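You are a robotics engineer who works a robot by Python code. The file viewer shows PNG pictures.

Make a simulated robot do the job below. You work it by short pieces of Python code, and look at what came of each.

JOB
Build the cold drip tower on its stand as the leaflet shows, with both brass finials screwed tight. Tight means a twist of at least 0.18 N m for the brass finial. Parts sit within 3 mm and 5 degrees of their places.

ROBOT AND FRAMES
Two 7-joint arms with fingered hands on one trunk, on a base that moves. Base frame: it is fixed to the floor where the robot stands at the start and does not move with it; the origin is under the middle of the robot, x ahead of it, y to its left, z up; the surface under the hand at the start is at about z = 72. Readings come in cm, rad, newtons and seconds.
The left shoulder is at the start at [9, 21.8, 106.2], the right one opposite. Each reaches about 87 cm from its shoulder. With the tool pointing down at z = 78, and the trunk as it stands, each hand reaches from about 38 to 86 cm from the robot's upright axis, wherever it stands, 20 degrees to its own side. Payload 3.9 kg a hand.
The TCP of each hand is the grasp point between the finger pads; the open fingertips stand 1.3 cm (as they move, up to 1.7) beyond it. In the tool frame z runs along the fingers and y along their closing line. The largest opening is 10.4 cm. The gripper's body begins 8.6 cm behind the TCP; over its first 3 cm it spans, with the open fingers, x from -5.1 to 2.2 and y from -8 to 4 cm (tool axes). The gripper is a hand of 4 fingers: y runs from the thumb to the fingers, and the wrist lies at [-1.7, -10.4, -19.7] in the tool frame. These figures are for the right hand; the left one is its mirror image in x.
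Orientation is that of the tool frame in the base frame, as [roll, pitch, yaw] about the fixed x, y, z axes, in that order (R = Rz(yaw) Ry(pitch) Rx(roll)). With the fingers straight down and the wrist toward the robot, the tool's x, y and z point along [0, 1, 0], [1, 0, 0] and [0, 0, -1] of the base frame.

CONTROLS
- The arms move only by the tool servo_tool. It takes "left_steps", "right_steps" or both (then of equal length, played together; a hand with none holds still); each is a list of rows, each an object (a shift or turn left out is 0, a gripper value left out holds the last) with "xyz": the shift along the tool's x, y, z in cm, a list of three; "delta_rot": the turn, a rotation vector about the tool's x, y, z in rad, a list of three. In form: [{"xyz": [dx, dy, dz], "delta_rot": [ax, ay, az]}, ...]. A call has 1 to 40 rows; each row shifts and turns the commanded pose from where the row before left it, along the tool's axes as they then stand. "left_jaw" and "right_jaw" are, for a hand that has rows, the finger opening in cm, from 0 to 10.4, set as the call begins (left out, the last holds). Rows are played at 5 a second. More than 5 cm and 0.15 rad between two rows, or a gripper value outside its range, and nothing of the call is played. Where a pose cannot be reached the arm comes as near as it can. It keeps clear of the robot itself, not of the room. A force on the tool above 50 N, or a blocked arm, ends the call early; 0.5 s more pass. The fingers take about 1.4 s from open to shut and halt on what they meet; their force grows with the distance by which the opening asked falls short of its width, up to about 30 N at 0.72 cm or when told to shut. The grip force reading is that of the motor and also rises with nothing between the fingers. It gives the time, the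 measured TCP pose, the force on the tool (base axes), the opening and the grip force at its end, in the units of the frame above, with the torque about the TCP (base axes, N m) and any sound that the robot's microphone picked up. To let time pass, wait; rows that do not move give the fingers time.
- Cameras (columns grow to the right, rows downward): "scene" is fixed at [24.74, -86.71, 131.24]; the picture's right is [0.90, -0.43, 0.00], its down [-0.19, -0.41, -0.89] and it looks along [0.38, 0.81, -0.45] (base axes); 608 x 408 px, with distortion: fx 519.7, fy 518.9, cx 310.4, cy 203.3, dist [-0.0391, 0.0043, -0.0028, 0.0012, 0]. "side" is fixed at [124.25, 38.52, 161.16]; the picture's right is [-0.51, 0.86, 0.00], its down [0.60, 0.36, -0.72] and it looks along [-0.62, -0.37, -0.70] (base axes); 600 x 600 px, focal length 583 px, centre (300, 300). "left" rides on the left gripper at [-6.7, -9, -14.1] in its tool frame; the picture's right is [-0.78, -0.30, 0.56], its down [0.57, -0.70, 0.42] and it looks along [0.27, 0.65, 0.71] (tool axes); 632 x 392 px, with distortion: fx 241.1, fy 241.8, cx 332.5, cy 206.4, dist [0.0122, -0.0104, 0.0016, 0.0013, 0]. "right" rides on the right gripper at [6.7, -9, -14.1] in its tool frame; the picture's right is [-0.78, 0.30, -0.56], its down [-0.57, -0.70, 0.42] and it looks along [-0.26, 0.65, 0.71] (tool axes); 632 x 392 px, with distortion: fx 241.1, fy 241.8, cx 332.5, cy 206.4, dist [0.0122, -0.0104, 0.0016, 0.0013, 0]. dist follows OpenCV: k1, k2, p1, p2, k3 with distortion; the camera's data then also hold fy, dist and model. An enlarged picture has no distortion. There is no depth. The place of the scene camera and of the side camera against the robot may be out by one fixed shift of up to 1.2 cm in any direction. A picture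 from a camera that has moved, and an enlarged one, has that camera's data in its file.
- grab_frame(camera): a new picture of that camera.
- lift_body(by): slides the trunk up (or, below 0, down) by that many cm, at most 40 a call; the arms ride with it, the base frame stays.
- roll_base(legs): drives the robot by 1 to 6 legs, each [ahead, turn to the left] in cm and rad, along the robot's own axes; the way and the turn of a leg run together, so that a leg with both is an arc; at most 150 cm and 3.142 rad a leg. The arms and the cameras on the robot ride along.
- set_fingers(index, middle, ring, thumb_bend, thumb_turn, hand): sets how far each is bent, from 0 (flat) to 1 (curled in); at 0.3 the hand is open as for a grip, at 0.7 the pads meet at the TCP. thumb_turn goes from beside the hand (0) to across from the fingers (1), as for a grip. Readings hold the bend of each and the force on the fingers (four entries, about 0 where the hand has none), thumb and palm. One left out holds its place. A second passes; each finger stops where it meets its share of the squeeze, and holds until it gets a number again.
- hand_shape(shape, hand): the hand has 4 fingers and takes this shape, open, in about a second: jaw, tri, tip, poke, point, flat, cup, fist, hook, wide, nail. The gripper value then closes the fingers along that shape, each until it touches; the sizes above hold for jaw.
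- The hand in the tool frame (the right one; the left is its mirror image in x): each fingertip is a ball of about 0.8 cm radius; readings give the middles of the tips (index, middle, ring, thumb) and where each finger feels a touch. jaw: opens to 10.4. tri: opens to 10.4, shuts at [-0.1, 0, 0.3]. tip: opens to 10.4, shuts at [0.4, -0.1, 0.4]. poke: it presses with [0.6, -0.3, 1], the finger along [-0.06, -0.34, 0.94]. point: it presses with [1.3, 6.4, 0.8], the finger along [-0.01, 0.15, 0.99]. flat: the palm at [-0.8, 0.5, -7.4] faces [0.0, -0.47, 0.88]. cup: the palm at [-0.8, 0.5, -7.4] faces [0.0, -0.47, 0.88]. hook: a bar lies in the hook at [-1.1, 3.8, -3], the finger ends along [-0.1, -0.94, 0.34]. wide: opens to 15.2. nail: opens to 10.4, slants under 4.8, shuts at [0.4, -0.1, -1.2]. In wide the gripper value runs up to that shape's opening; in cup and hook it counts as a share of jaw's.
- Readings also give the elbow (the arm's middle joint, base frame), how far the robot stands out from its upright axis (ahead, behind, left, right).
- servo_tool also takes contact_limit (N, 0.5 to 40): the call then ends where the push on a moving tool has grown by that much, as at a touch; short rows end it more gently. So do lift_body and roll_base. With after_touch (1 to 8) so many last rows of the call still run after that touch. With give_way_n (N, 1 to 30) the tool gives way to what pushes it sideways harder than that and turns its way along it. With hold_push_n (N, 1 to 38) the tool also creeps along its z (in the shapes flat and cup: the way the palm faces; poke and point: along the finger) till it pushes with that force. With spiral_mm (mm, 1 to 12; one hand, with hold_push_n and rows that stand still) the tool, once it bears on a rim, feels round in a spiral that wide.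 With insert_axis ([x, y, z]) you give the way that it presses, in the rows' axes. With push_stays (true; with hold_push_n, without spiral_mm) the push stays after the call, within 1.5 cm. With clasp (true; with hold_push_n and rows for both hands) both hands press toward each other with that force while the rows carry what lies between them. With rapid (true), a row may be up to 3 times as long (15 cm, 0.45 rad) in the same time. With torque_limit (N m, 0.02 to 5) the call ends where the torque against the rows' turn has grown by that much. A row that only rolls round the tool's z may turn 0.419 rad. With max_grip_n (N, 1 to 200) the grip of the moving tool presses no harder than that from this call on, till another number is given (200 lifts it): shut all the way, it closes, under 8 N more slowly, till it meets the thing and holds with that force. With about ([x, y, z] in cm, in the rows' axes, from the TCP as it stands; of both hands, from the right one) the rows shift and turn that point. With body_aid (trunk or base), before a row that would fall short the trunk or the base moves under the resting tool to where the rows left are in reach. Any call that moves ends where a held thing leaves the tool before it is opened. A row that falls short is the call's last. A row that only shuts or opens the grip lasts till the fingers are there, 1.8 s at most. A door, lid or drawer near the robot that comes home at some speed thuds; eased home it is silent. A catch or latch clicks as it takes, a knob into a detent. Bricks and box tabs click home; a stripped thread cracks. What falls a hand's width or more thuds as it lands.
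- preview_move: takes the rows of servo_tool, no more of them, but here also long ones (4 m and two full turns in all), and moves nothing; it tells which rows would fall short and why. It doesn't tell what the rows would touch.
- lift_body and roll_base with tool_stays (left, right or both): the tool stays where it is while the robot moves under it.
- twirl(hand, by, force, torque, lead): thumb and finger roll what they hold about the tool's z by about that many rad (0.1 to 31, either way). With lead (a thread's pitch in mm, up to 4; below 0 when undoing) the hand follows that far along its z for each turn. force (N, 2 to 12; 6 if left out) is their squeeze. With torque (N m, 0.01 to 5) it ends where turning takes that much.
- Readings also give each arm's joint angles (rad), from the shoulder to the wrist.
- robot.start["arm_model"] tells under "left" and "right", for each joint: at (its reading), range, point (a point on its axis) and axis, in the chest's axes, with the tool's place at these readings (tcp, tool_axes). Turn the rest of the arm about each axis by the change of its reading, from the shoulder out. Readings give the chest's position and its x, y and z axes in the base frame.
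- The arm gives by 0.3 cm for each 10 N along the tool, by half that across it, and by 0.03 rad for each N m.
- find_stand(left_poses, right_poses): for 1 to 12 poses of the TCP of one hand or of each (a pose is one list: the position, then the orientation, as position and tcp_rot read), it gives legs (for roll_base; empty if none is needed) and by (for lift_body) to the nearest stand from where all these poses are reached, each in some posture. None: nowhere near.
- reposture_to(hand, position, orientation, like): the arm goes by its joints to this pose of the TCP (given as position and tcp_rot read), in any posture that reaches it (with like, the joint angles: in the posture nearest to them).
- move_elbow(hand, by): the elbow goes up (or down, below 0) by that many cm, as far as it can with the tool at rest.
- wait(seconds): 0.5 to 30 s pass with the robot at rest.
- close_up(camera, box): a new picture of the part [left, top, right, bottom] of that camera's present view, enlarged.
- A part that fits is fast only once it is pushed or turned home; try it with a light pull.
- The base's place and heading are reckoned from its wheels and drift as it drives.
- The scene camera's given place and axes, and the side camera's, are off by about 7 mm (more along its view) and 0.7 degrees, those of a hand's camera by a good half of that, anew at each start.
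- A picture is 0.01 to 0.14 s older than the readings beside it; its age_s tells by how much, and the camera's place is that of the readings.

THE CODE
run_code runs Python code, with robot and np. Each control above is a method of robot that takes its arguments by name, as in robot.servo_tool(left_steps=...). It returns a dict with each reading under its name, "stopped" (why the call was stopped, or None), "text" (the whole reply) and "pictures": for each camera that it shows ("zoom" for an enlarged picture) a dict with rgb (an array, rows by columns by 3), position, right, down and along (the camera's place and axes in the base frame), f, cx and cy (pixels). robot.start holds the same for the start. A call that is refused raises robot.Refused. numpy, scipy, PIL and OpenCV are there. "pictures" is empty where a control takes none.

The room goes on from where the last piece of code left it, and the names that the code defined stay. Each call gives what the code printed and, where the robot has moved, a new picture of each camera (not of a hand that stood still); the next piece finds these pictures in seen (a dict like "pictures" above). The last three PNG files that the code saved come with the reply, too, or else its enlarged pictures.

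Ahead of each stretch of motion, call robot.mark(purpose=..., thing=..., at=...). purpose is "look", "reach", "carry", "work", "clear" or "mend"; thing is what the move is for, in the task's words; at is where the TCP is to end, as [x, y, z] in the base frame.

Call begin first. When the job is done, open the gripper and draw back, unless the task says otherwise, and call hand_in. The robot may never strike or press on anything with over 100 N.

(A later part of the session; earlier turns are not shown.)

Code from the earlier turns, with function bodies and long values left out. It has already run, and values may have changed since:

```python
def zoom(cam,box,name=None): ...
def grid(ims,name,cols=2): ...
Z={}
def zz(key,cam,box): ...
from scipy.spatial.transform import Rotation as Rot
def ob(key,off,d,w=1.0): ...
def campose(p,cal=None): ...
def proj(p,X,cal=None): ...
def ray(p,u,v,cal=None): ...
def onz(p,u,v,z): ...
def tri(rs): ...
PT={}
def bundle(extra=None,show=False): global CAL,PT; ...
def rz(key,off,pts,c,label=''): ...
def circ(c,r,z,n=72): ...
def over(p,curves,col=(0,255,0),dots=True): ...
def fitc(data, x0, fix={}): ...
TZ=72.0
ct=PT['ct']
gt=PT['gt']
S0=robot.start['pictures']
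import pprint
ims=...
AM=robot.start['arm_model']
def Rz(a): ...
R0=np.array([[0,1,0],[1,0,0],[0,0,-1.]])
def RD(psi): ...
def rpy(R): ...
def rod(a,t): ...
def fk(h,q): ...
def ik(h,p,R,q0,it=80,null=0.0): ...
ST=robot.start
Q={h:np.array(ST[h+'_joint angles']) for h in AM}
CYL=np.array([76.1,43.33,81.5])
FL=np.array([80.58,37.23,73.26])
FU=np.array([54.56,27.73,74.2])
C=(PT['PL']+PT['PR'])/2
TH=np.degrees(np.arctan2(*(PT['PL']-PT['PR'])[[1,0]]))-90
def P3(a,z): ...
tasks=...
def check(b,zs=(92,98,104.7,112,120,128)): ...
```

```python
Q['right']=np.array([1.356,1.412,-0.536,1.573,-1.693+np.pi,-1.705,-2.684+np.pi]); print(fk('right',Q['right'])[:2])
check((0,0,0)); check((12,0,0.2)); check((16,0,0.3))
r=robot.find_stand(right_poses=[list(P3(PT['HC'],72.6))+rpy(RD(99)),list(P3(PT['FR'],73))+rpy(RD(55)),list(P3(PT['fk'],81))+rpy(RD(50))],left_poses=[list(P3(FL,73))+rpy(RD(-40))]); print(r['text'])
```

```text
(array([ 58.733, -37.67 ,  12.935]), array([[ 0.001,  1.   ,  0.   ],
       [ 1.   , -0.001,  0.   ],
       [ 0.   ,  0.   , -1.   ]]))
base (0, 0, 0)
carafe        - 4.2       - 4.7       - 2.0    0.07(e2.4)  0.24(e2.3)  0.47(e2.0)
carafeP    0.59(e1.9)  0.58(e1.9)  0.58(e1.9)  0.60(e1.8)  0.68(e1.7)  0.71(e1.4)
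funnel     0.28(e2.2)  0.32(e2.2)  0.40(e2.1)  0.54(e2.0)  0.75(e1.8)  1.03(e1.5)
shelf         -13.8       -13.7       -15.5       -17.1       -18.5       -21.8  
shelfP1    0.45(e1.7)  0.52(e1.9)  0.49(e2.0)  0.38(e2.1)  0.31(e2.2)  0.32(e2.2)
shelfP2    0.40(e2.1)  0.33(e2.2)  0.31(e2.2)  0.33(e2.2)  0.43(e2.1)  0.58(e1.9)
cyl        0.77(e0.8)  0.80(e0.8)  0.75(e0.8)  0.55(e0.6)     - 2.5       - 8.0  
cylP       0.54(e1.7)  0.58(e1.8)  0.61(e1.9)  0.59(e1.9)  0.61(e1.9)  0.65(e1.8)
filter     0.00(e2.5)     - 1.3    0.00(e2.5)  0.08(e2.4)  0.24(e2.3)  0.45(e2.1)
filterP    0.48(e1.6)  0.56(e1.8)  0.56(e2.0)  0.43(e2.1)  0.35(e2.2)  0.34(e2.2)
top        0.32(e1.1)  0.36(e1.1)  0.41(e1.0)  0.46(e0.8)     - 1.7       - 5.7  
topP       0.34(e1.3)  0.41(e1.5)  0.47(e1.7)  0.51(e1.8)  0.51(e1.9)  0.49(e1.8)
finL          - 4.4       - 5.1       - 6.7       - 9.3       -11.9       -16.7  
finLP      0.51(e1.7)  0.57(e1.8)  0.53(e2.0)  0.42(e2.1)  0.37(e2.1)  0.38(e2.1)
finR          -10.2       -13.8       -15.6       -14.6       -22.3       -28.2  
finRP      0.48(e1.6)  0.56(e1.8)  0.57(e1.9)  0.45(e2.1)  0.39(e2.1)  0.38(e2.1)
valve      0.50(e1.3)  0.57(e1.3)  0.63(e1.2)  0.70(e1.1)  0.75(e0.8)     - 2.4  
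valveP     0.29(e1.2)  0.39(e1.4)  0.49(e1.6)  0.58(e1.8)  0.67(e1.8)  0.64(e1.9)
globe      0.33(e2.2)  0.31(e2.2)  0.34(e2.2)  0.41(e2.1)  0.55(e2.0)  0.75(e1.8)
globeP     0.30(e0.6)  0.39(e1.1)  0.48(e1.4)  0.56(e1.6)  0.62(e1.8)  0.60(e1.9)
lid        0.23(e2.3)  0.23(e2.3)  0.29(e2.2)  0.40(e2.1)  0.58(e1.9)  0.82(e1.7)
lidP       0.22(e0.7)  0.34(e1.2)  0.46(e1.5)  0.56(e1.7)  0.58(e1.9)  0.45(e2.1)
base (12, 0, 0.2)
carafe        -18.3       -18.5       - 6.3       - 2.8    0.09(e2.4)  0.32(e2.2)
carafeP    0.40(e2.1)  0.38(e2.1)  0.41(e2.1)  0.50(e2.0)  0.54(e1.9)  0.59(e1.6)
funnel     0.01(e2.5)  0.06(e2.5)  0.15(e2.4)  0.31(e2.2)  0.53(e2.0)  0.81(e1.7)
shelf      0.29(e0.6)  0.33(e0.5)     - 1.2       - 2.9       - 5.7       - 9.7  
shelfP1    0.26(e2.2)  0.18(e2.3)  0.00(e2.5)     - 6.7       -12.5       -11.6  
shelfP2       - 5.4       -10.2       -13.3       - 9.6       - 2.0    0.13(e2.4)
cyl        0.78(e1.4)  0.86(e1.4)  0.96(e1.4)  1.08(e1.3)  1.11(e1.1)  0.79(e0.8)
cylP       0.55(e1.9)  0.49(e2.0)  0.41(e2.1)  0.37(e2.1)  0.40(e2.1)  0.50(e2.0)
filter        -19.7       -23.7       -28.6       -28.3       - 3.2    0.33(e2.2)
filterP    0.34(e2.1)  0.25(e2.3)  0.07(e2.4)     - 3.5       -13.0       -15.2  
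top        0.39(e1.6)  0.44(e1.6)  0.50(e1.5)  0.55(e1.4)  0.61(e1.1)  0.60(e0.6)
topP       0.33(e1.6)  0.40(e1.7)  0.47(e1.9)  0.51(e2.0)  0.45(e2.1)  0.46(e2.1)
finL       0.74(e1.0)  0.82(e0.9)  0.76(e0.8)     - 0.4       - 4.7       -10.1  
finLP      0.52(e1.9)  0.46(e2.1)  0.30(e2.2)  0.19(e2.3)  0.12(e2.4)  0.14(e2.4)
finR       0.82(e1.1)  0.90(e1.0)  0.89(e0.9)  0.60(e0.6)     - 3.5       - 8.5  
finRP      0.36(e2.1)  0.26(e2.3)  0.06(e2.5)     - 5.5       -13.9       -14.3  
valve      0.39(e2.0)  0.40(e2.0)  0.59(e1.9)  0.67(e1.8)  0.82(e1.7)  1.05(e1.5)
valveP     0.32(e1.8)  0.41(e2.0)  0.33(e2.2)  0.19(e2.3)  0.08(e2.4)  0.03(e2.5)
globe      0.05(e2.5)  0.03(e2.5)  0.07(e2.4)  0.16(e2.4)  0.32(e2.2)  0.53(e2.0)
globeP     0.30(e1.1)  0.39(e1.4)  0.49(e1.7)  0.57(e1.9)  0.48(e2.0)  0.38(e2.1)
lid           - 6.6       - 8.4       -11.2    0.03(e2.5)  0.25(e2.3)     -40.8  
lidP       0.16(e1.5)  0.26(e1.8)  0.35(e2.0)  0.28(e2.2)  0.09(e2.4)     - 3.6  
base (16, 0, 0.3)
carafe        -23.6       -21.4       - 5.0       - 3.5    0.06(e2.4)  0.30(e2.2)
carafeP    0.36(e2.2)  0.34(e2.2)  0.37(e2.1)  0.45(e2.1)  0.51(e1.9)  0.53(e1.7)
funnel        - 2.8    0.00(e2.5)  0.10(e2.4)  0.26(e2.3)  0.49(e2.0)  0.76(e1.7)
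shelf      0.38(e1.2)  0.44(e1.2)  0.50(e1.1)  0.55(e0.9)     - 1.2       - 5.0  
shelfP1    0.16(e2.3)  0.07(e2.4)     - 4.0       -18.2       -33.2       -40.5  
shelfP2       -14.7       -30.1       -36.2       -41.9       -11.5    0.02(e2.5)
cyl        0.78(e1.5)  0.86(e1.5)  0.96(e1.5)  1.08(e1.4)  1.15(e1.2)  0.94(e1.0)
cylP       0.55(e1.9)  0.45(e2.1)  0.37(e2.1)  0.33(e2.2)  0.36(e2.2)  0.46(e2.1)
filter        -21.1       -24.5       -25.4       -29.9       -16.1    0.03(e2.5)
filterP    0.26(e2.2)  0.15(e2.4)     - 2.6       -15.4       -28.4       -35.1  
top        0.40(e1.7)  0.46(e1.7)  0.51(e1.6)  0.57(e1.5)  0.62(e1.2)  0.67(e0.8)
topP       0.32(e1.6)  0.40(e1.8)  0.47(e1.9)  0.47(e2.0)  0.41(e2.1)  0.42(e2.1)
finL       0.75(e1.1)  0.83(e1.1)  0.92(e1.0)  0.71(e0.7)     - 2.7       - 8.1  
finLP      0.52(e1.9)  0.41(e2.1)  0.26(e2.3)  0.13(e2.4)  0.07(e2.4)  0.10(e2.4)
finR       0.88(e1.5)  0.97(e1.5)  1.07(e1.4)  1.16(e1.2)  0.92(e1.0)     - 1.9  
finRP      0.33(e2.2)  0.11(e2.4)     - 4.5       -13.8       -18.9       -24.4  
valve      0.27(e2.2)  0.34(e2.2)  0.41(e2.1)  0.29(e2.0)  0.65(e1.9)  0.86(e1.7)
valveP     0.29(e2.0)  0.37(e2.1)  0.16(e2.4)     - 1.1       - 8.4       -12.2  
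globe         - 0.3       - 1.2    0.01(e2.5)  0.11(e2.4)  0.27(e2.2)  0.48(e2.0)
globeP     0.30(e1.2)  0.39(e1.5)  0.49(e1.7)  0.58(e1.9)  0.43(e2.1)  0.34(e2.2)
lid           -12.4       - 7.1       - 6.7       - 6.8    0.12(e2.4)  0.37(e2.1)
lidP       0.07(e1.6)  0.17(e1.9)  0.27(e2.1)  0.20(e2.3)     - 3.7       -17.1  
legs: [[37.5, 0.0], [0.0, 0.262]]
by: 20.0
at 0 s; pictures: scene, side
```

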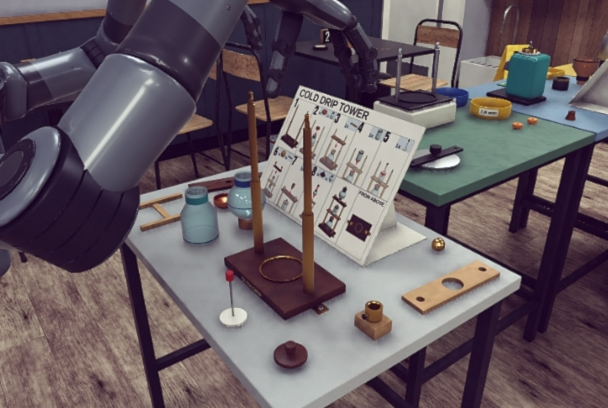

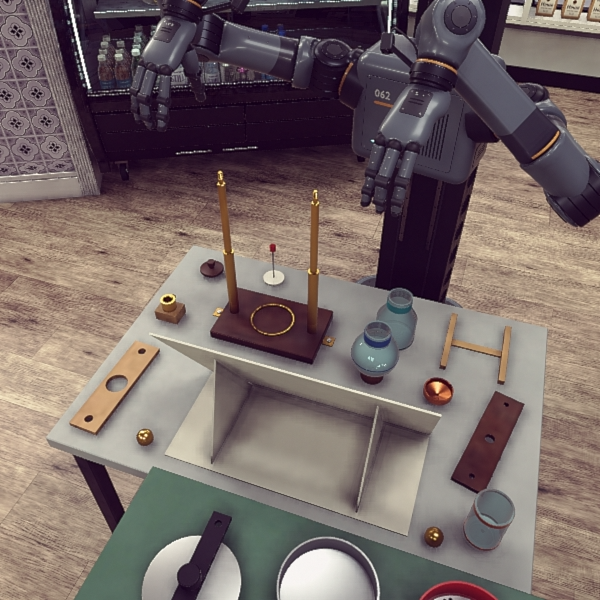

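```python
import time
Q['right']=np.array([1.0,0.9,-0.5,1.8,1.2,-1.6,0.8])
T2=[('shelf','right',[(P3(PT['HC'],72.6)-np.array([2.5,0.4,0]),99)]),('shelfP1','right',[(P3(C,109)+[-.5,2.45,0],11)]),('shelfP2','right',[(P3(C,90.5)+[-.5,2.45,0],11)]),
('filter','right',[(P3(PT['fk'],81),a) for a in (30,60,90)]),('filterP','right',[(P3(C,110),a) for a in (10,40)]),
('finL','left',[(P3(FL,73),-40)]),('finR','right',[(P3(PT['FR'],73),50)]),('finRP','right',[(P3(PT['PR'],108),a) for a in (10,40,70)]),('finLP','left',[(P3(PT['PL'],108),a) for a in (-10,-40,-70)]),
('cyl','left',[(P3(CYL,80),-10)]),('top','left',[(P3(PT['DC'],72.6),-92)]),('topP','left',[(P3(C,106),11)]),('globe','left',[(P3(gt,83),a) for a in (-20,-60)]),('lid','right',[(P3(PT['lk'],74.5),a) for a in (40,80)])]
def check2(b,zs=(96,104.7,114,124,132)):
    print('base',b)
    for n,h,opts in T2:
        s=''
        for z in zs:
            best=(-99,0)
            for p,psi in opts:
                pc=Rz(-b[2])@(p-np.array([b[0],b[1],z])); Rc=Rz(-b[2])@RD(psi)
                q,e,mg=ik(h,pc,Rc,Q[h],null=0.3,it=60)
                best=max(best,(mg if e<0.1 else -e,psi))
            s+=' %6.2f(%4d)'%best
        print('%-8s'%n,s)
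t=time.time()
for b in [(14,-8,0),(11,-8,0.15),(16,-4,-0.1)]: check2(b)
print(time.time()-t)
```

```text
base (14, -8, 0)
shelf       0.43(  99)   0.50(  99)  -1.69(  99)  -6.16(  99) -10.70(  99)
shelfP1     0.43(  11)   0.21(  11)   0.05(  11)  -0.10(  11)   0.06(  11)
shelfP2     0.05(  11)  -0.15(  11)   0.07(  11)   0.28(  11)   0.48(  11)
filter    -10.95(  30) -13.16(  90)  -5.52(  90)   0.13(  30)   0.41(  30)
filterP     0.45(  40)   0.22(  40)   0.04(  40)  -1.16(  40)   0.02(  40)
finL        0.72( -40)   0.82( -40)   0.59( -40)  -4.78( -40)  -7.60( -40)
finR        0.80(  50)   0.62(  50)  -3.03(  50)  -9.86(  50) -17.53(  50)
finRP       0.46(  70)   0.32(  70)   0.16(  70)   0.08(  70)   0.11(  70)
finLP       0.44( -70)   0.22( -70)   0.05( -70)  -1.44( -70)   0.00( -70)
cyl         0.82( -10)   0.95( -10)   1.10( -10)   1.05( -10)   0.60( -10)
top         0.36( -92)   0.43( -92)   0.49( -92)   0.54( -92)  -2.17( -92)
topP        0.34(  11)   0.18(  11)   0.05(  11)   0.02(  11)   0.10(  11)
globe       0.12( -60)   0.09( -60)   0.17( -60)   0.34( -60)   0.54( -60)
lid        -2.47(  80)   0.01(  80)   0.16(  80)   0.41(  80)   0.67(  80)
base (11, -8, 0.15)
shelf       0.42(  99)   0.49(  99)  -1.63(  99)  -6.03(  99) -10.63(  99)
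shelfP1     0.39(  11)   0.18(  11)   0.02(  11)  -1.97(  11)   0.03(  11)
shelfP2     0.01(  11)  -2.02(  11)   0.03(  11)   0.24(  11)   0.44(  11)
filter    -11.49(  90) -13.94(  90)  -6.15(  90)   0.12(  30)   0.40(  30)
filterP     0.43(  40)   0.20(  40)   0.03(  40)  -2.28(  40)  -0.20(  40)
finL       -0.42( -40)  -2.09( -40)  -5.12( -40) -10.22( -40) -15.40( -40)
finR        0.86(  50)   0.68(  50)  -2.46(  50)  -9.08(  50) -15.26(  50)
finRP       0.44(  70)   0.32(  70)   0.17(  70)   0.09(  70)   0.11(  70)
finLP       0.47( -70)   0.41( -70)   0.26( -70)   0.19( -70)   0.22( -70)
cyl         0.81( -10)   0.94( -10)   0.96( -10)   0.45( -10)  -5.07( -10)
top         0.32( -92)   0.39( -92)   0.45( -92)  -1.34( -92)  -5.62( -92)
topP        0.41(  11)   0.37(  11)   0.25(  11)   0.23(  11)   0.30(  11)
globe       0.29( -60)   0.28( -60)   0.36( -60)   0.53( -60)   0.72( -60)
lid        -1.68(  80)   0.03(  80)   0.18(  80)   0.42(  80)   0.67(  80)
base (16, -4, -0.1)
shelf       0.40(  99)   0.47(  99)  -2.19(  99)  -6.61(  99) -11.17(  99)
shelfP1     0.38(  11)   0.16(  11)  -0.57(  11)  -3.43(  11)   0.00(  11)
shelfP2    -0.88(  11)  -3.50(  11)   0.01(  11)   0.22(  11)   0.42(  11)
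filter    -12.64(  90) -13.29(  90)  -5.97(  90)   0.12(  90)   0.38(  30)
filterP     0.42(  40)   0.19(  40)   0.01(  40)  -3.22(  40)  -1.08(  40)
finL        0.78( -40)   0.89( -40)   1.01( -40)   0.66( -40)  -4.40( -40)
finR        0.77(  50)   0.65(  50)  -2.81(  50)  -8.96(  50) -14.07(  50)
finRP       0.44(  70)   0.33(  70)   0.17(  70)   0.09(  70)   0.11(  70)
finLP       0.34( -70)   0.11( -70)  -3.14( -70)  -7.59( -70)  -5.66( -10)
cyl         0.80( -10)   0.82( -10)   0.92( -10)   1.12( -10)   1.10( -10)
top         0.40( -92)   0.49( -92)   0.56( -92)   0.62( -92)   0.66( -92)
topP        0.30(  11)   0.17(  11)   0.03(  11)   0.00(  11)   0.07(  11)
globe      -1.96( -60)  -3.44( -60)   0.02( -60)   0.21( -60)   0.42( -20)
lid         0.00(  80)   0.06(  80)   0.20(  80)   0.45(  80)   0.71(  80)
12.387926578521729
at 0 s; pictures: none, as the robot has not moved
```

```python
from scipy.spatial.transform import Slerp
from scipy.spatial import cKDTree
LAST=dict(robot.start)
def upd(r):
    for k,v in r.items():
        if k not in('pictures','text'): LAST[k]=v
    return r
def pose(h): return np.array(LAST[h+'_position'],float),Rot.from_euler('xyz',LAST[h+'_tcp_rot']).as_matrix()
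def tips(h):
    p,R=pose(h); return p+np.array(LAST[h+'_fingertips'])@R.T
def path(start,wps,v=3.2,w=0.13,blend=5.0,acc=1.0,vend=None,n=None):
    # start=(p,R); wps=[(p,R or None)...]; returns the sampled poses, corners rounded
    P=[np.array(start[0],float)]; Rs=[start[1]]
    for p,R in wps: P.append(np.array(p,float)); Rs.append(Rs[-1] if R is None else R)
    K=v/w
    L=[max(np.linalg.norm(P[i+1]-P[i]),K*Rot.from_matrix(Rs[i].T@Rs[i+1]).magnitude(),1e-6) for i in range(len(P)-1)]
    S=np.r_[0,np.cumsum(L)]; P=np.array(P); sl=Slerp(S,Rot.from_matrix(np.array(Rs)))
    def lin(s): return np.array([np.interp(s,S,P[:,k]) for k in range(3)])
    def at(s):
        for i in range(1,len(S)-1):
            b=min(blend,L[i-1]/2,L[i]/2)
            if abs(s-S[i])<b:
                t=(s-S[i]+b)/(2*b); a_,c_=S[i]-b,S[i]+b
                p=(1-t)**2*lin(a_)+2*t*(1-t)*P[i]+t*t*lin(c_)
                Ri=sl(S[i]); ra=(Ri.inv()*sl(a_)).as_rotvec(); rc=(Ri.inv()*sl(c_)).as_rotvec()
                return p,(Ri*Rot.from_rotvec((1-t)**2*ra+t*t*rc)).as_matrix()
        return lin(s),sl(min(max(s,0),S[-1])).as_matrix()
    N=n or 1
    while True:
        k=np.arange(N); sp=np.minimum(v,np.minimum(acc*(k+.6),acc*(N-k-.4)))
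        if n or sp.sum()>=S[-1]: break
        N+=1
    ss=np.cumsum(sp)/sp.sum()*S[-1]
    return [at(s) for s in ss]
def torows(start,poses):
    p,R=start; rows=[]
    for p2,R2 in poses:
        rows.append({'xyz':(R.T@(p2-p)).tolist(),'delta_rot':Rot.from_matrix(R.T@R2).as_rotvec().tolist()}); p,R=p2,R2
    return rows
def seg(a,b,r,n=None):
    a=np.array(a,float); b=np.array(b,float); n=n or int(np.linalg.norm(b-a)/0.7)+2
    return np.c_[np.linspace(a,b,n),np.full(n,r)]
def quad(a,b,c,r,st=1.2):
    a,b,c=map(np.array,(a,b,c)); U=np.linspace(0,1,int(np.linalg.norm(b-a)/st)+2); V=np.linspace(0,1,int(np.linalg.norm(c-a)/st)+2)
    return np.array([np.r_[a+u*(b-a)+w*(c-a),r] for u in U for w in V])
OB={}
for n in('PL','PR'): OB[n]=np.r_[seg(P3(PT[n],74),P3(PT[n],89.5),1.0),seg(P3(PT[n],90),P3(PT[n],104.6),.7),seg(P3(PT[n],105),P3(PT[n],107),.4)]
OB['leaflet']=np.r_[quad([71.68,-11.0,72.3],[63.4,30.04,72.3],[86.29,-8.31,98.6],.3),quad([71.68,-11,72.1],[63.4,30.04,72.1],[90.3,-7.4,72.1],.2)]
OB['base']=quad(P3(PT['Bnr'],73.4),P3(PT['Bnl'],73.4),P3(PT['Bfr'],73.4),.6)
OB['globe']=np.array([[gt[0],gt[1],78.3,4.45],[gt[0],gt[1],83.2,2.9],[gt[0],gt[1],73,2.4]])
OB['carafe']=np.array([[ct[0],ct[1],74,4.5],[ct[0],ct[1],77,4.2],[ct[0],ct[1],82,2.9]])
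OB['funnel']=np.array([[FU[0],FU[1],72.6,3.0]])
OB['cyl']=seg(P3(CYL,74),P3(CYL,80),3.2)
OB['filter']=np.r_[seg(P3(PT['fk'],73),P3(PT['fk'],81.5),.8),[[PT['fk'][0],PT['fk'][1],71,2.8]]]
OB['valve']=np.array([[PT['vt'][0],PT['vt'][1],75.6,2.2],[PT['vt'][0],PT['vt'][1],72.5,3.3]])
OB['lid']=np.array([[PT['lk'][0],PT['lk'][1],72.5,2.9]])
def handsph(h,op,shape='tri'):
    s=[]; y=op/2+.8
    for k,x in enumerate((1.2,-1.1,-3.5)):
        yy=6.0 if (k==2 and shape!='jaw') or (k==1 and shape in('tip','nail')) else y
        s+=[seg([x,yy,.6],[x,yy*.6+2.9,-3],1.0,4),seg([x,yy*.6+2.9,-3],[x,3,-8],1.2,5)]
    s+=[seg([0,-y,.6],[0,-y*.6-2.2,-4],1.0,4),seg([0,-y*.6-2.2,-4],[0,-4,-9],1.5,5)]
    for x in(0.2,-1.5,-3.1): s.append(seg([x,2,-9],[x,-5,-13],2.3,5))
    s+=[np.array([[-1.7,-7,-15.2,4.4],[-1.7,-10.4,-19.7,5.6],[7,-9.8,-15,2.3]]),seg([1,-7,-15],[6.7,-9.5,-15],.8,5)]
    s=np.vstack(s)
    if h=='left': s[:,0]*=-1
    return s
def chest():
    return np.array(LAST['chest position']),np.array(LAST['chest axes']).T
def clear(h,poses,op,shape='tri',held=None,skip=(),show=True,ch=None,q=None):
    hs=handsph(h,op,shape); cp,cR=ch or chest(); q=np.array(LAST[h+'_joint angles'] if q is None else q); out={}; mm=9; ee=0; lowest=999
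    for i,(p,R) in enumerate(poses):
        q,e,mg=ik(h,cR.T@(p-cp),cR.T@R,q,it=30,null=0.05); mm=min(mm,mg); ee=max(ee,e)
        pts=fk(h,q)[2]@cR.T+cp
        parts={'hand':np.c_[hs[:,:3]@R.T+p,hs[:,3]],'arm':np.r_[seg(pts[1],pts[3],7,8),seg(pts[3],pts[5],6,10)]}
        lowest=min(lowest,(parts['arm'][:,2]-parts['arm'][:,3]).min())
        if held is not None: parts['held']=np.c_[held[:,:3]@R.T+p,held[:,3]]
        for a,A in parts.items():
            for n,B in OB.items():
                if n in skip: continue
                d=(np.linalg.norm(A[:,None,:3]-B[None,:,:3],axis=2)-A[:,None,3]-B[None,:,3]).min()
                if d<out.get((a,n),(4,))[0]: out[(a,n)]=(round(float(d),1),i)
    if show: print(len(poses),'rows; near:',out,'| joint margin %.2f err %.2f arm low %.0f'%(mm,ee,lowest),'q',q)
    return q
def brief(r,h):
    p,R=pose(h)
    print('t',r.get('time_s'),'stop:',r['stopped'],'| p',p,'psi %.2f'%np.degrees(np.arctan2(R[1,1],R[0,1])),'z-axis',R[:,2],'F',r.get(h+'_ft_force'),'T',r.get(h+'_torque'),'open',r.get(h+'_opening'),'grip',r.get(h+'_grasp_force'),r.get(h+'_finger forces'))
    print('   tips',r.get(h+'_fingertips'),'q',r.get(h+'_joint angles'),'chest',r.get('chest position'))
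    known=set(robot.start.keys())
    ex={k:v for k,v in r.items() if k not in known}
    if ex: print('   ',ex)
def prev(h,poses):
    r=robot.preview_move(**{h+'_steps':torows(pose(h),poses)}); print('preview:',r['text'].split('\n'+h+' fingertips')[0])
def run(h,poses,jaw=None,start=None,**kw):
    a={h+'_steps':torows(start or pose(h),poses)}
    if jaw is not None: a[h+'_jaw']=jaw
    r=upd(robot.servo_tool(**a,**kw)); brief(r,h); return r
for psi in(-10,-30,-45,-60):
  for dz in (0,5.5):
    ps=path(pose('left'),[(P3(ct,92),RD(psi)),(P3(ct,83.2),None)])
    cp,cR=chest()
    clear('left',ps,7.5,skip=('carafe',),ch=(cp+[0,0,dz],cR))
  prev('left',ps)
```

```text
13 rows; near: {('hand', 'globe'): (0.9, 12)} | joint margin 0.00 err 5.85 arm low 90 q [ 0.464  1.263 -0.673  2.513  0.676 -1.378  1.137]
13 rows; near: {('hand', 'globe'): (0.9, 12)} | joint margin 0.00 err 4.58 arm low 95 q [ 0.427  1.251 -0.845  2.509  0.486 -1.265  1.178]
preview: left hand would fall short: row 9 (row 9: joint 4, 6 at its end (1 is at the shoulder); short by 1.1 cm and 0.0 rad; another posture of the arm reaches the last pose; with body_aid the robot looks for a place from which the rows are in reach)
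13 rows; near: {('hand', 'globe'): (0.1, 12)} | joint margin 0.00 err 3.58 arm low 95 q [ 0.466  1.428 -0.628  2.513  0.928 -1.057  0.778]
13 rows; near: {('hand', 'globe'): (0.1, 12)} | joint margin 0.00 err 2.63 arm low 97 q [ 0.402  1.36  -0.768  2.487  0.721 -0.989  0.791]
preview: every row is in reach
13 rows; near: {('hand', 'globe'): (1.0, 12)} | joint margin 0.00 err 0.20 arm low 97 q [ 0.573  1.529 -0.691  2.501  1.199 -0.874  0.438]
13 rows; near: {('hand', 'globe'): (1.0, 12)} | joint margin 0.01 err 0.00 arm low 97 q [ 0.433  1.405 -0.736  2.447  0.992 -0.861  0.424]
preview: every row is in reach
14 rows; near: {('hand', 'globe'): (2.3, 13)} | joint margin 0.09 err 0.00 arm low 97 q [ 0.594  1.498 -0.643  2.422  1.495 -0.884  0.014]
14 rows; near: {('hand', 'globe'): (2.3, 13)} | joint margin 0.08 err 0.00 arm low 97 q [ 0.464  1.387 -0.684  2.38   1.306 -0.862 -0.003]
preview: every row is in reach
at 0 s; pictures: scene, side
```

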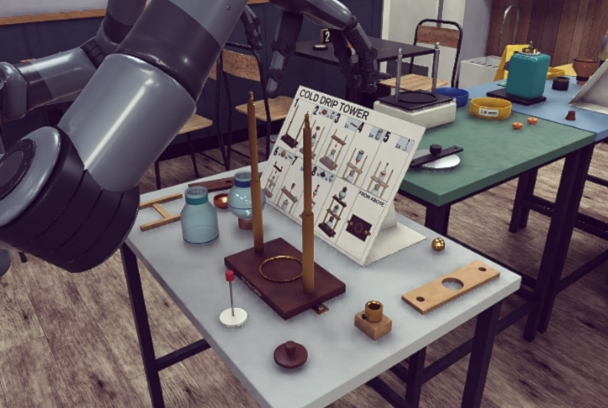

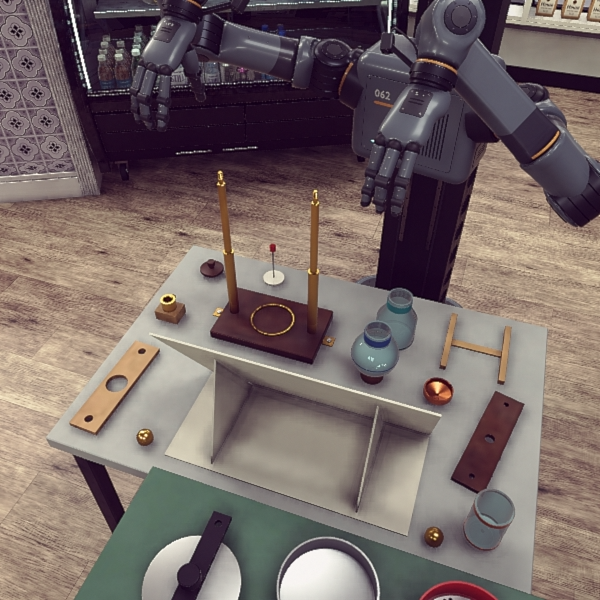

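```python
u_=np.array([np.cos(np.radians(TH)),np.sin(np.radians(TH)),0]); v_=np.array([-u_[1],u_[0],0])
def TW(a,b,z): return P3(C,z)+a*u_+b*v_
g=P3(ct,83.2)
ps1=path(pose('left'),[(P3(ct,92),RD(-65)),(g,None)])
held=np.array([[0,0,9,4.6],[0,0,6,4.2],[0,0,1,2.6]])
ps2=path((g,RD(-65)),[(P3(ct,88.5),None),(TW(-10.5,9,88.5),RD(-45)),(TW(-9.5,-1,88.5),RD(-10)),(TW(0,0,88.5),RD(0)),(TW(0,0,87),None)],v=2.8)
q=clear('left',ps1,7.5,skip=('carafe',))
clear('left',ps2,4.8,held=held,skip=('carafe',),q=q)
prev('left',ps1+ps2)
```

```text
15 rows; near: {('hand', 'globe'): (2.7, 14)} | joint margin 0.12 err 0.00 arm low 97 q [ 0.612  1.482 -0.638  2.39   1.586 -0.906 -0.12 ]
19 rows; near: {('hand', 'globe'): (3.1, 0), ('held', 'globe'): (2.1, 2), ('hand', 'PL'): (1.3, 6), ('held', 'base'): (-0.6, 18), ('held', 'filter'): (2.1, 12), ('hand', 'PR'): (3.7, 14), ('held', 'PL'): (2.9, 17), ('held', 'PR'): (2.9, 16), ('arm', 'PL'): (3.6, 18)} | joint margin 0.04 err 0.00 arm low 92 q [ 1.527  0.625 -1.404  1.898  0.93  -1.458  1.657]
preview: every row is in reach
at 0 s; pictures: scene, side
```

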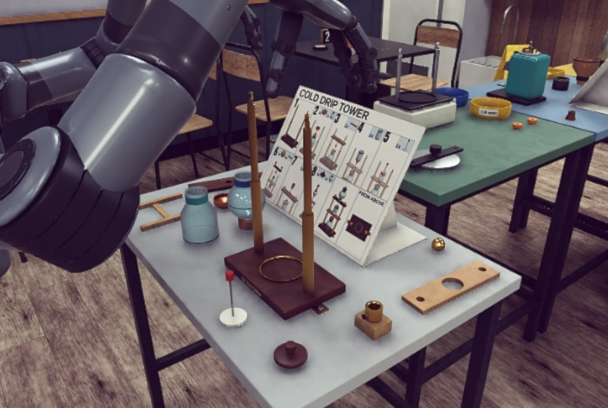

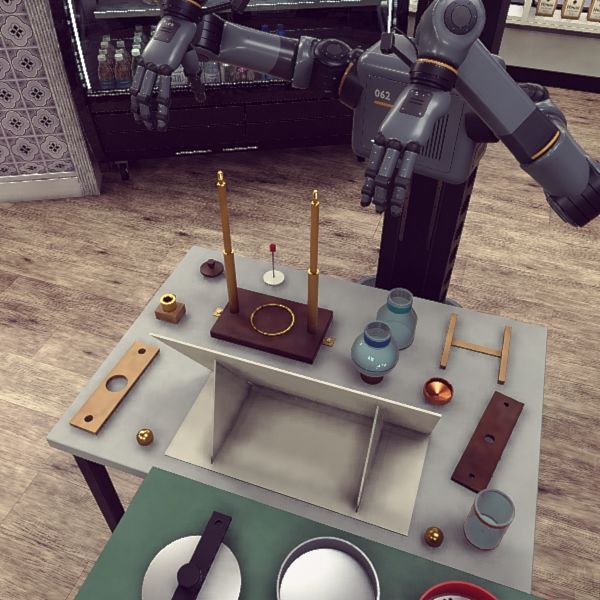

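```python
robot.mark(purpose='reach',thing='carafe',at=P3(ct,83.2).tolist())
r=upd(robot.hand_shape(shape='tri',hand='left')); brief(r,'left')
ps=path(pose('left'),[(P3(ct,94),RD(-65)),(P3(ct,87.5),None)])
r=run('left',ps,jaw=7.5)
print(r['text'])
```

```text
t 0.9 stop: None | p [ 54.64  13.11 113.04] psi -0.10 z-axis [ 0.001 -0.    -1.   ] F [0.2, 0.1, 0.1] T [-0.01, 0.02, 0.02] open 10.37 grip 0.0 [0.0, 0.0, 0.0, 0.1, 0.1, 0.1]
   tips [[-1.15, 5.92, 0.2], [1.11, 6.03, 0.33], [2.99, -0.76, -4.89], [-0.01, -6.02, 0.1]] q [1.339, 0.908, -0.471, 1.976, 1.171, -2.011, 1.045] chest [0.01, -0.14, 104.68]
t 4.1 stop: None | p [45.32 14.67 87.33] psi -64.79 z-axis [-0.004 -0.    -1.   ] F [0.6, -0.3, 0.8] T [-0.03, -0.02, 0.02] open 7.31 grip 0.1 [0.0, 0.1, 0.1, 0.0, 0.0, 0.0]
   tips [[-1.1, 4.48, 0.43], [1.1, 4.44, 0.35], [3.01, -0.67, -5.45], [0.02, -4.66, 0.29]] q [0.389, 1.061, -0.195, 2.377, 1.457, -1.398, -0.098] chest [-0.04, 0.0, 104.42]
    {"left joints allow a turn about the tool's z of": [3.316, -1.222]}
time_s: 4.1
left_position: [45.32, 14.67, 87.33]
left_tcp_rot: [-3.14, 0.004, 0.44]
left_ft_force: [0.6, -0.3, 0.8]
left_torque: [-0.03, -0.02, 0.02]
left_opening: 7.31
left_grasp_force: 0.1
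left_shape: tri
left_bend: [0.41, 0.41, 0.95, 0.43, 0.99]
left_finger forces: [0.0, 0.1, 0.1, 0.0, 0.0, 0.0]
left_fingertips: [[-1.1, 4.48, 0.43], [1.1, 4.44, 0.35], [3.01, -0.67, -5.45], [0.02, -4.66, 0.29]]
left_joint angles: [0.389, 1.061, -0.195, 2.377, 1.457, -1.398, -0.098]
left_elbow: [18.28, 46.32, 92.56]
right_position: [54.49, -26.6, 114.41]
right_tcp_rot: [3.14, 0.001, 1.571]
right_ft_force: [0.7, 0.1, -0.6]
right_torque: [0.0, -0.02, -0.01]
right_opening: 10.39
right_grasp_force: 0.1
right_shape: jaw
right_bend: [0.3, 0.3, 0.3, 0.3, 0.98]
right_finger forces: [0.0, 0.0, 0.0, 0.1, 0.0, 0.1]
right_fingertips: [[1.21, 5.9, 0.29], [-1.12, 6.0, 0.38], [-3.56, 6.01, 0.0], [-0.02, -5.91, 0.21]]
right_joint angles: [1.363, 1.408, -0.536, 1.566, -1.695, 1.71, -2.688]
right_elbow: [23.67, -46.01, 112.97]
left joints allow a turn about the tool's z of: [3.316, -1.222]
trunk travel left (down, up): [-50.0, 44.0]
robot x, y, heading: [-0.14, -0.33, -0.001]
stands out: [62.2, 23.5, 54.3, 53.1]
chest position: [-0.04, 0.0, 104.42]
chest axes: [[1.0, 0.0, -0.0003], [0.0, 1.0, 0.0001], [0.0003, -0.0001, 1.0]]
at 4 s; pictures: scene, left, side
```

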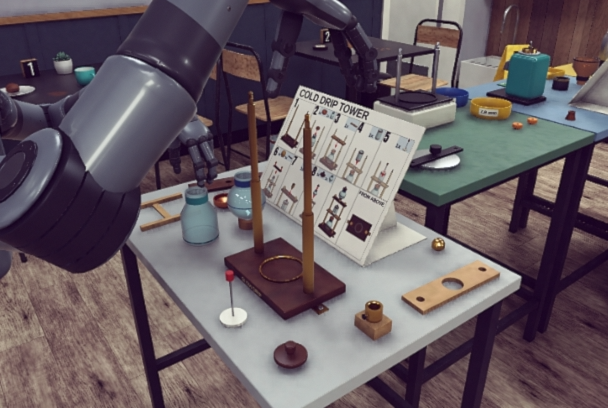

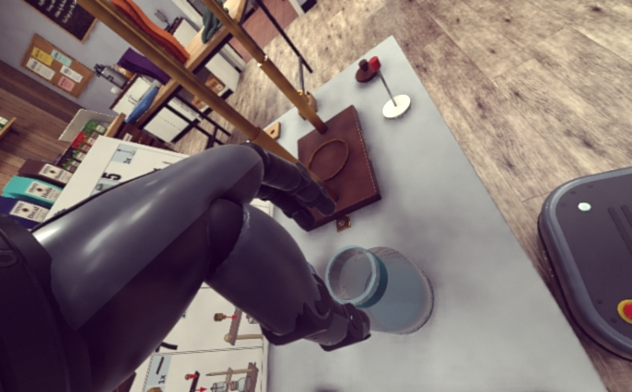

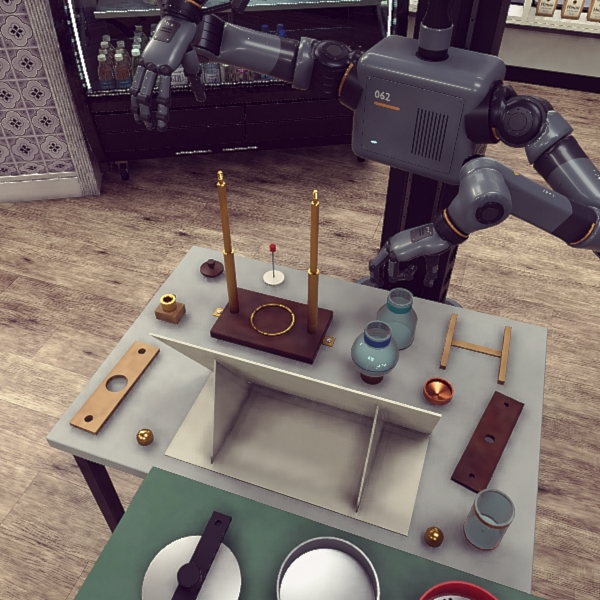

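```python
def marks(key,names):
    return over(key,[PT[n][None] for n in names if n in PT])
ims=[zz('l1_%d'%k,'left',b) for k,b in enumerate([[290,175,400,245],[340,50,440,125],[315,240,440,340],[270,85,390,185]])]
grid(ims,'a.png')
for k in range(4):
    print(k,{n:(proj(Z['l1_%d'%k],PT[n])[0]-.5+[632*(k%2),389*(k//2)]).round().tolist() for n in PT if (np.abs(proj(Z['l1_%d'%k],PT[n])[0]-[316,195])<[316,195]).all()})
```

```text
0 {'Bfl': [91.0, 269.0], 'Bnl': [507.0, 75.0], 'SL': [314.0, 241.0]}
1 {'Bnr': [766.0, 267.0], 'fk': [873.0, 28.0], 'lk': [814.0, 46.0]}
2 {'ct': [221.0, 481.0]}
3 {'Bfr': [830.0, 592.0], 'Bnr': [1045.0, 453.0], 'H1': [732.0, 561.0], 'HC': [644.0, 620.0], 'SR': [943.0, 527.0], 'Snl': [753.0, 575.0], 'Snr': [757.0, 520.0], 'vt': [827.0, 416.0]}
at 4 s; pictures: a.png
```

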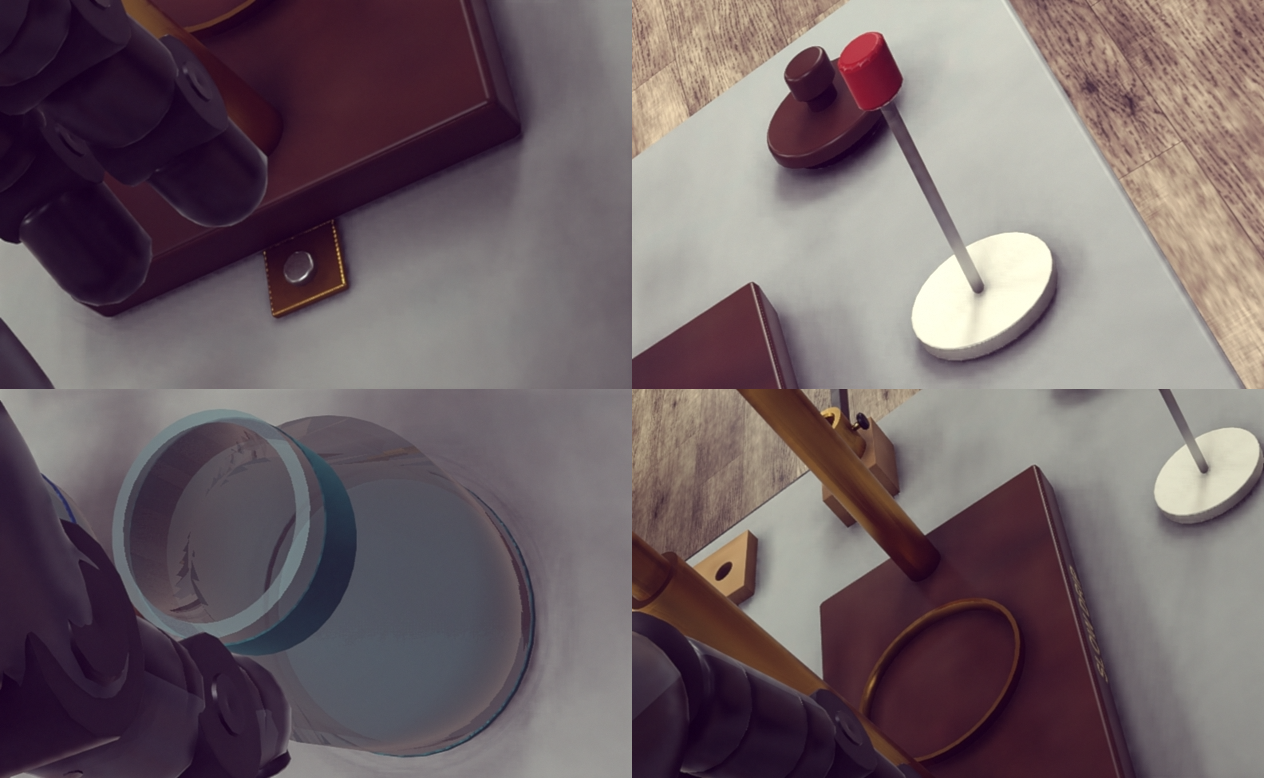

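```python
ob('l1_0',(0,0),dict(SL=(298,266)),0.7)
ob('l1_0',(0,0),dict(Bnl=(495,101)),0.3)
ob('l1_1',(632,0),dict(fk=(859,50),lk=(804,64)),0.7)
ob('l1_1',(632,0),dict(Bnr=(753,285)),0.3)
ob('l1_3',(632,389),dict(H1=(723,571)))
ob('l1_3',(632,389),dict(Bfr=(821,604),Bnr=(1035,467)),0.3)
ob('l1_2',(0,389),dict(ct=(214,527)),0.3)
bundle()
```

```text
cost 33.15397541070371 211
scene [ 0.612 -0.394  0.63 ] [-0.202 -0.153  0.13 ]
side [ 0.099  0.809 -0.289] [-0.007  0.169 -0.111]
left [ 0.014 -0.21   0.494] [0.153 0.3   0.229]
right [ 0.444 -0.818  0.204] [-0.823  0.422  0.119]
Bfl [60.832  4.063 74.071] [0.129 0.175 0.353]
Bfr [ 65.209 -17.176  74.134] [0.172 0.233 0.34 ]
Bnl [47.466  1.353 74.045] [0.116 0.158 0.338]
Bnr [ 51.787 -19.886  74.016] [0.17  0.239 0.33 ]
DC [59.98  39.107 73.126] [0.158 0.096 0.364]
FR [ 90.511 -12.207  73.424] [0.208 0.253 0.354]
H1 [ 75.869 -26.015  73.216] [0.19  0.258 0.331]
H2 [ 92.67  -23.445  73.215] [0.218 0.275 0.331]
HC [ 84.294 -24.742  73.189] [0.202 0.266 0.333]
PL [ 54.679   0.422 107.443] [0.105 0.132 0.284]
PR [ 57.996 -16.231 107.446] [0.143 0.218 0.284]
SL [53.955  4.077 72.748] [0.084 0.132 0.328]
SR [ 58.749 -19.881  72.747] [0.161 0.22  0.328]
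Sfl [ 94.14  -20.4    73.118] [0.217 0.271 0.338]
Sfr [ 95.059 -25.852  73.12 ] [0.23  0.288 0.337]
Snl [ 73.453 -23.561  73.155] [0.182 0.249 0.331]
Snr [ 74.343 -29.024  73.129] [0.197 0.267 0.328]
ct [46.029 14.826 83.659] [0.127 0.142 0.322]
fh [55.433 27.795 72.583] [0.126 0.103 0.382]
fk [ 43.848 -15.65   82.131] [0.153 0.217 0.301]
gt [57.146 15.234 84.919] [0.112 0.129 0.334]
lk [ 48.928 -29.071  75.485] [0.189 0.261 0.315]
vt [ 64.571 -28.128  77.14 ] [0.184 0.259 0.317]
  big sb3 lk [-0.14   2.556]
  big sb1 Sfl [-3.549 -0.168]
  big c2 gt [5.99 3.27]
  big l1_2 ct [-7.116 -6.539]
at 4 s; pictures: none, as the robot has not moved
```

```python
def sph(p,X,r,n=28):
    if isinstance(p,str): p=Z[p]
    o,R=campose(p); d=X-o; d/=np.linalg.norm(d); a=np.cross(d,[0.1,0.2,1]); a/=np.linalg.norm(a); b=np.cross(d,a)
    t=np.linspace(0,2*np.pi,n,endpoint=False); return X+r*(np.outer(np.cos(t),a)+np.outer(np.sin(t),b))
def box(cam,X,w):
    p=robot.grab_frame(camera=cam)['pictures'][cam]; p['cam']=cam
    u,v=proj(p,X)[0]; H,W=p['rgb'].shape[:2]; hh=w*H/W
    u=np.clip(u,w/2,W-w/2); v=np.clip(v,hh/2,H-hh/2)
    return [int(u-w/2),int(v-hh/2),int(u+w/2),int(v+hh/2)]
def look(key,cam,X,w): zz(key,cam,box(cam,X,w)); return key
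T=tips('left')
ks=[look('t0','left',T[:2].mean(0),90),look('t1','left',T[3],90),look('t2','scene',T.mean(0)-[0,0,2],80),look('t3','side',T.mean(0)-[0,0,2],80)]
grid([over(k,[sph(k,t,0.8) for t in T]) for k in ks],'a.png')
```

```text
at 4 s; pictures: a.png
```

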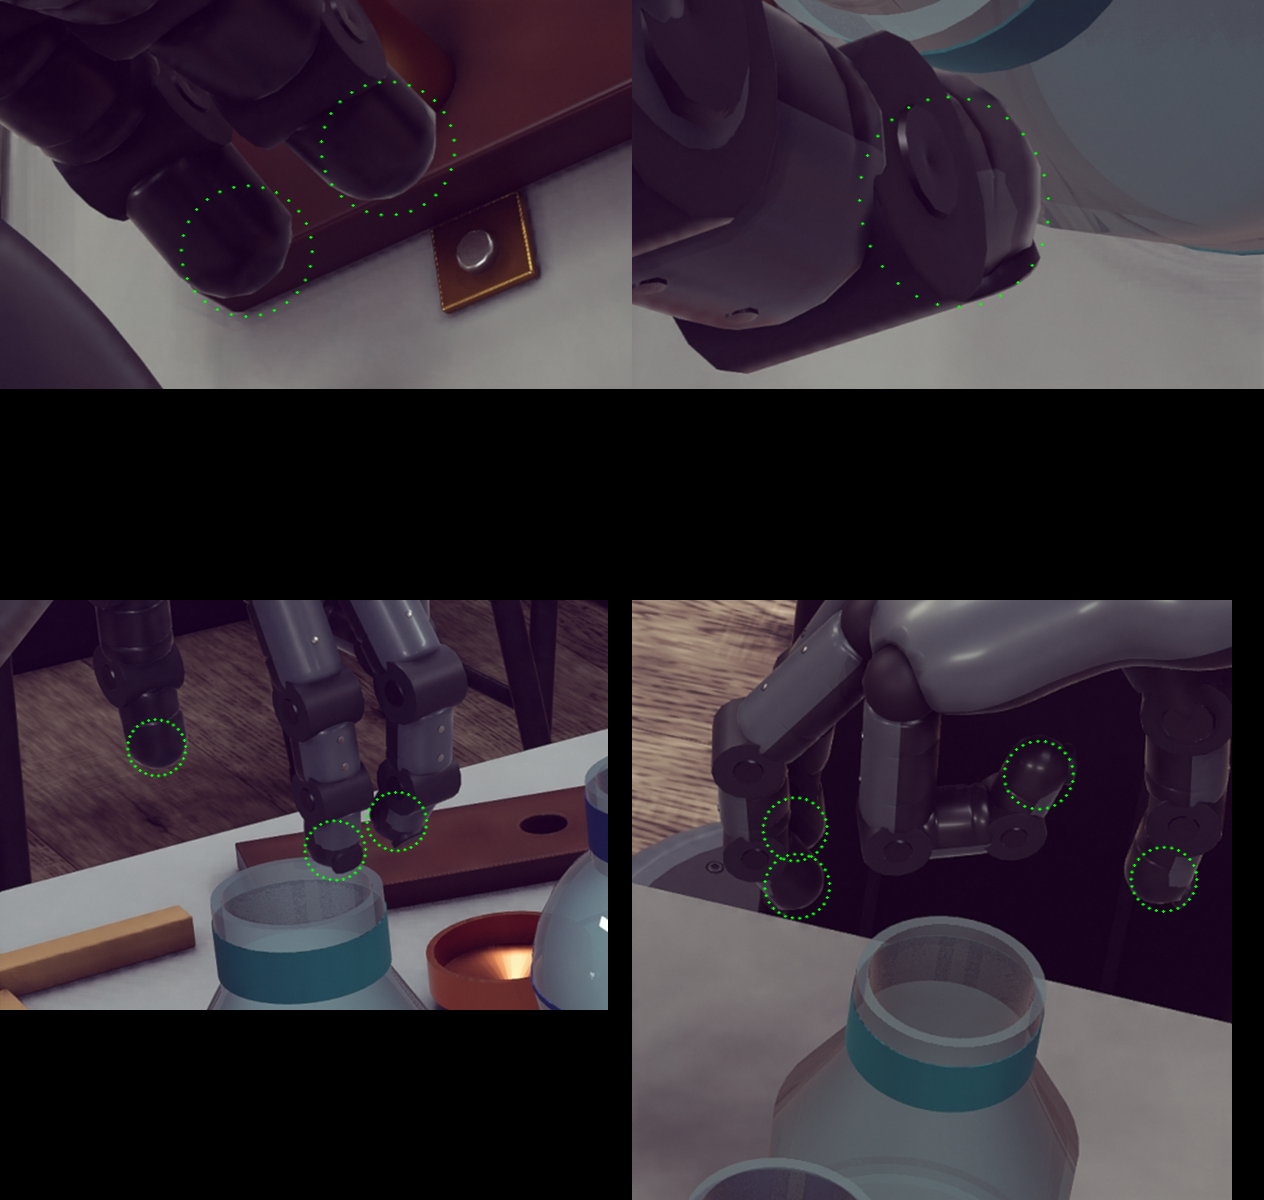

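```python
import io,contextlib
def quiet(f,*a,**k):
    with contextlib.redirect_stdout(io.StringIO()): return f(*a,**k)
def derive():
    global C,TH,u_,v_,FU,CYL,FL,TZ,ct,gt,D1,D2,DC
    C=(PT['PL']+PT['PR'])/2; TH=np.degrees(np.arctan2(*(PT['PL']-PT['PR'])[[1,0]]))-90
    u_=np.array([np.cos(np.radians(TH)),np.sin(np.radians(TH)),0]); v_=np.array([-u_[1],u_[0],0])
    TZ=PT['H1'][2]-1.04; ct=PT['ct']; gt=PT['gt']
    FU=quiet(fitc,[('s0',(0,0),[(295,179),(191,255),(430,290),(330,360),(380,203),(230,196),(240,333)]),('cb0',(0,0),[(182,238),(300,185),(290,276),(220,199),(220,268)])],[54.6,27.8,74,2.6])[:3]
    CYL=quiet(fitc,[('s1',(600,0),[(900,64),(1090,240),(787,160),(1040,120),(830,84)]),('cd0',(0,0),[(213,155),(310,114),(240,127),(270,118)])],[76,43.3,81.3,2.87])[:3]
    FL=onz(Z['sa2'],77.5,418.5,PT['FR'][2])
    D1,DC,D2=[onz(Z['sa3'],uv[0]-599.5,uv[1]-599.5,TZ+1.02) for uv in[(997,701),(912,879),(818,1074)]]
    print('C',C,'TH',TH,'TZ',TZ,'FU',FU,'CYL',CYL,'FL',FL,'D',D1,DC,D2)
derive()
cf=fitc([('l1_2',(0,389),[(113,535),(228,409),(322,490),(326,520),(160,430),(290,435),(140,612),(260,630)]),('t2',(0,600),[(211,900),(383,885),(290,928),(240,868)]),('t3',(632,600),[(945,916),(855,980),(1046,985),(955,1047)])],[46,14.8,83.6,2.4])
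g=P3(cf,82.8)
ps=path(pose('left'),[(g,RD(-65))],v=2,acc=0.8)
r=run('left',ps)
r=run('left',[pose('left')],jaw=0,max_grip_n=14)
print(r['text'])
```

```text
C [ 56.338  -7.904 107.445] TH 11.264800142281771 TZ 72.17598280876838 FU [55.3   27.747 74.324] CYL [76.847 43.22  81.606] FL [81.348 37.167 73.424] D [51.497 39.435 73.196] [60.035 39.106 73.196] [68.5   38.757 73.196]
fit [45.957 14.809 83.693  2.467] rms 0.09550788804563556
t 5.5 stop: None | p [45.93 14.9  82.87] psi -65.31 z-axis [ 0.002 -0.003 -1.   ] F [-0.8, 0.5, -0.4] T [0.01, 0.0, -0.01] open 7.31 grip 0.1 [0.1, 0.1, 0.1, 0.1, 0.0, 0.0]
   tips [[-1.1, 4.48, 0.43], [1.1, 4.44, 0.35], [3.01, -0.67, -5.45], [0.02, -4.66, 0.29]] q [0.312, 1.042, -0.265, 2.349, 1.365, -1.318, -0.176] chest [-0.06, 0.01, 104.42]
    {"left joints allow a turn about the tool's z of": [3.316, -1.571]}
t 7.2 stop: None | p [45.8  14.89 82.88] psi -65.31 z-axis [ 0.002 -0.003 -1.   ] F [-0.1, -1.3, 0.7] T [0.03, -0.02, 0.01] open 4.41 grip 13.1 [1.8, 0.1, 0.0, 0.0, 0.9, 0.0]
   tips [[-0.9, 2.86, 0.45], [1.14, 3.03, 0.42], [3.01, -0.67, -5.45], [-0.05, -3.23, 0.34]] q [0.312, 1.042, -0.265, 2.349, 1.365, -1.318, -0.175] chest [-0.06, -0.01, 104.42]
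    {'left_mean force': [-0.03, 0.05, 0.02], 'left_touch': [[-0.78, 2.29, 0.52], None, None, [0.13, -2.57, 0.36]], 'right_mean force': [-0.05, -0.17, 0.03], "left joints allow a turn about the tool's z of": [3.316, -1.571]}
time_s: 7.2
left_position: [45.8, 14.89, 82.88]
left_tcp_rot: [3.138, -0.001, 0.431]
left_ft_force: [-0.1, -1.3, 0.7]
left_mean force: [-0.03, 0.05, 0.02]
left_torque: [0.03, -0.02, 0.01]
left_opening: 4.41
left_grasp_force: 13.1
left_shape: tri
left_bend: [0.53, 0.53, 0.95, 0.52, 1.0]
left_finger forces: [1.8, 0.1, 0.0, 0.0, 0.9, 0.0]
left_fingertips: [[-0.9, 2.86, 0.45], [1.14, 3.03, 0.42], [3.01, -0.67, -5.45], [-0.05, -3.23, 0.34]]
left_touch: [[-0.78, 2.29, 0.52], -, -, [0.13, -2.57, 0.36]]
left_joint angles: [0.312, 1.042, -0.265, 2.349, 1.365, -1.318, -0.175]
left_elbow: [17.24, 46.27, 91.25]
right_position: [54.47, -26.62, 114.41]
right_tcp_rot: [3.14, 0.001, 1.571]
right_ft_force: [0.7, -1.3, 0.2]
right_mean force: [-0.05, -0.17, 0.03]
right_torque: [0.01, 0.03, 0.02]
right_opening: 10.39
right_grasp_force: 0.2
right_shape: jaw
right_bend: [0.3, 0.3, 0.3, 0.3, 0.98]
right_finger forces: [0.1, 0.0, 0.0, 0.0, 0.0, 0.0]
right_fingertips: [[1.21, 5.9, 0.29], [-1.12, 6.0, 0.38], [-3.56, 6.01, 0.0], [-0.02, -5.91, 0.21]]
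right_joint angles: [1.363, 1.408, -0.536, 1.566, -1.695, 1.71, -2.688]
right_elbow: [23.67, -46.01, 112.97]
left joints allow a turn about the tool's z of: [3.316, -1.571]
trunk travel left (down, up): [-50.0, 44.0]
robot x, y, heading: [-0.14, -0.33, -0.001]
stands out: [62.2, 23.5, 54.1, 53.1]
chest position: [-0.06, -0.01, 104.42]
chest axes: [[1.0, -0.0001, 0.0], [0.0001, 1.0, 0.0002], [0.0, -0.0002, 1.0]]
at 7 s; pictures: scene, left, side
```

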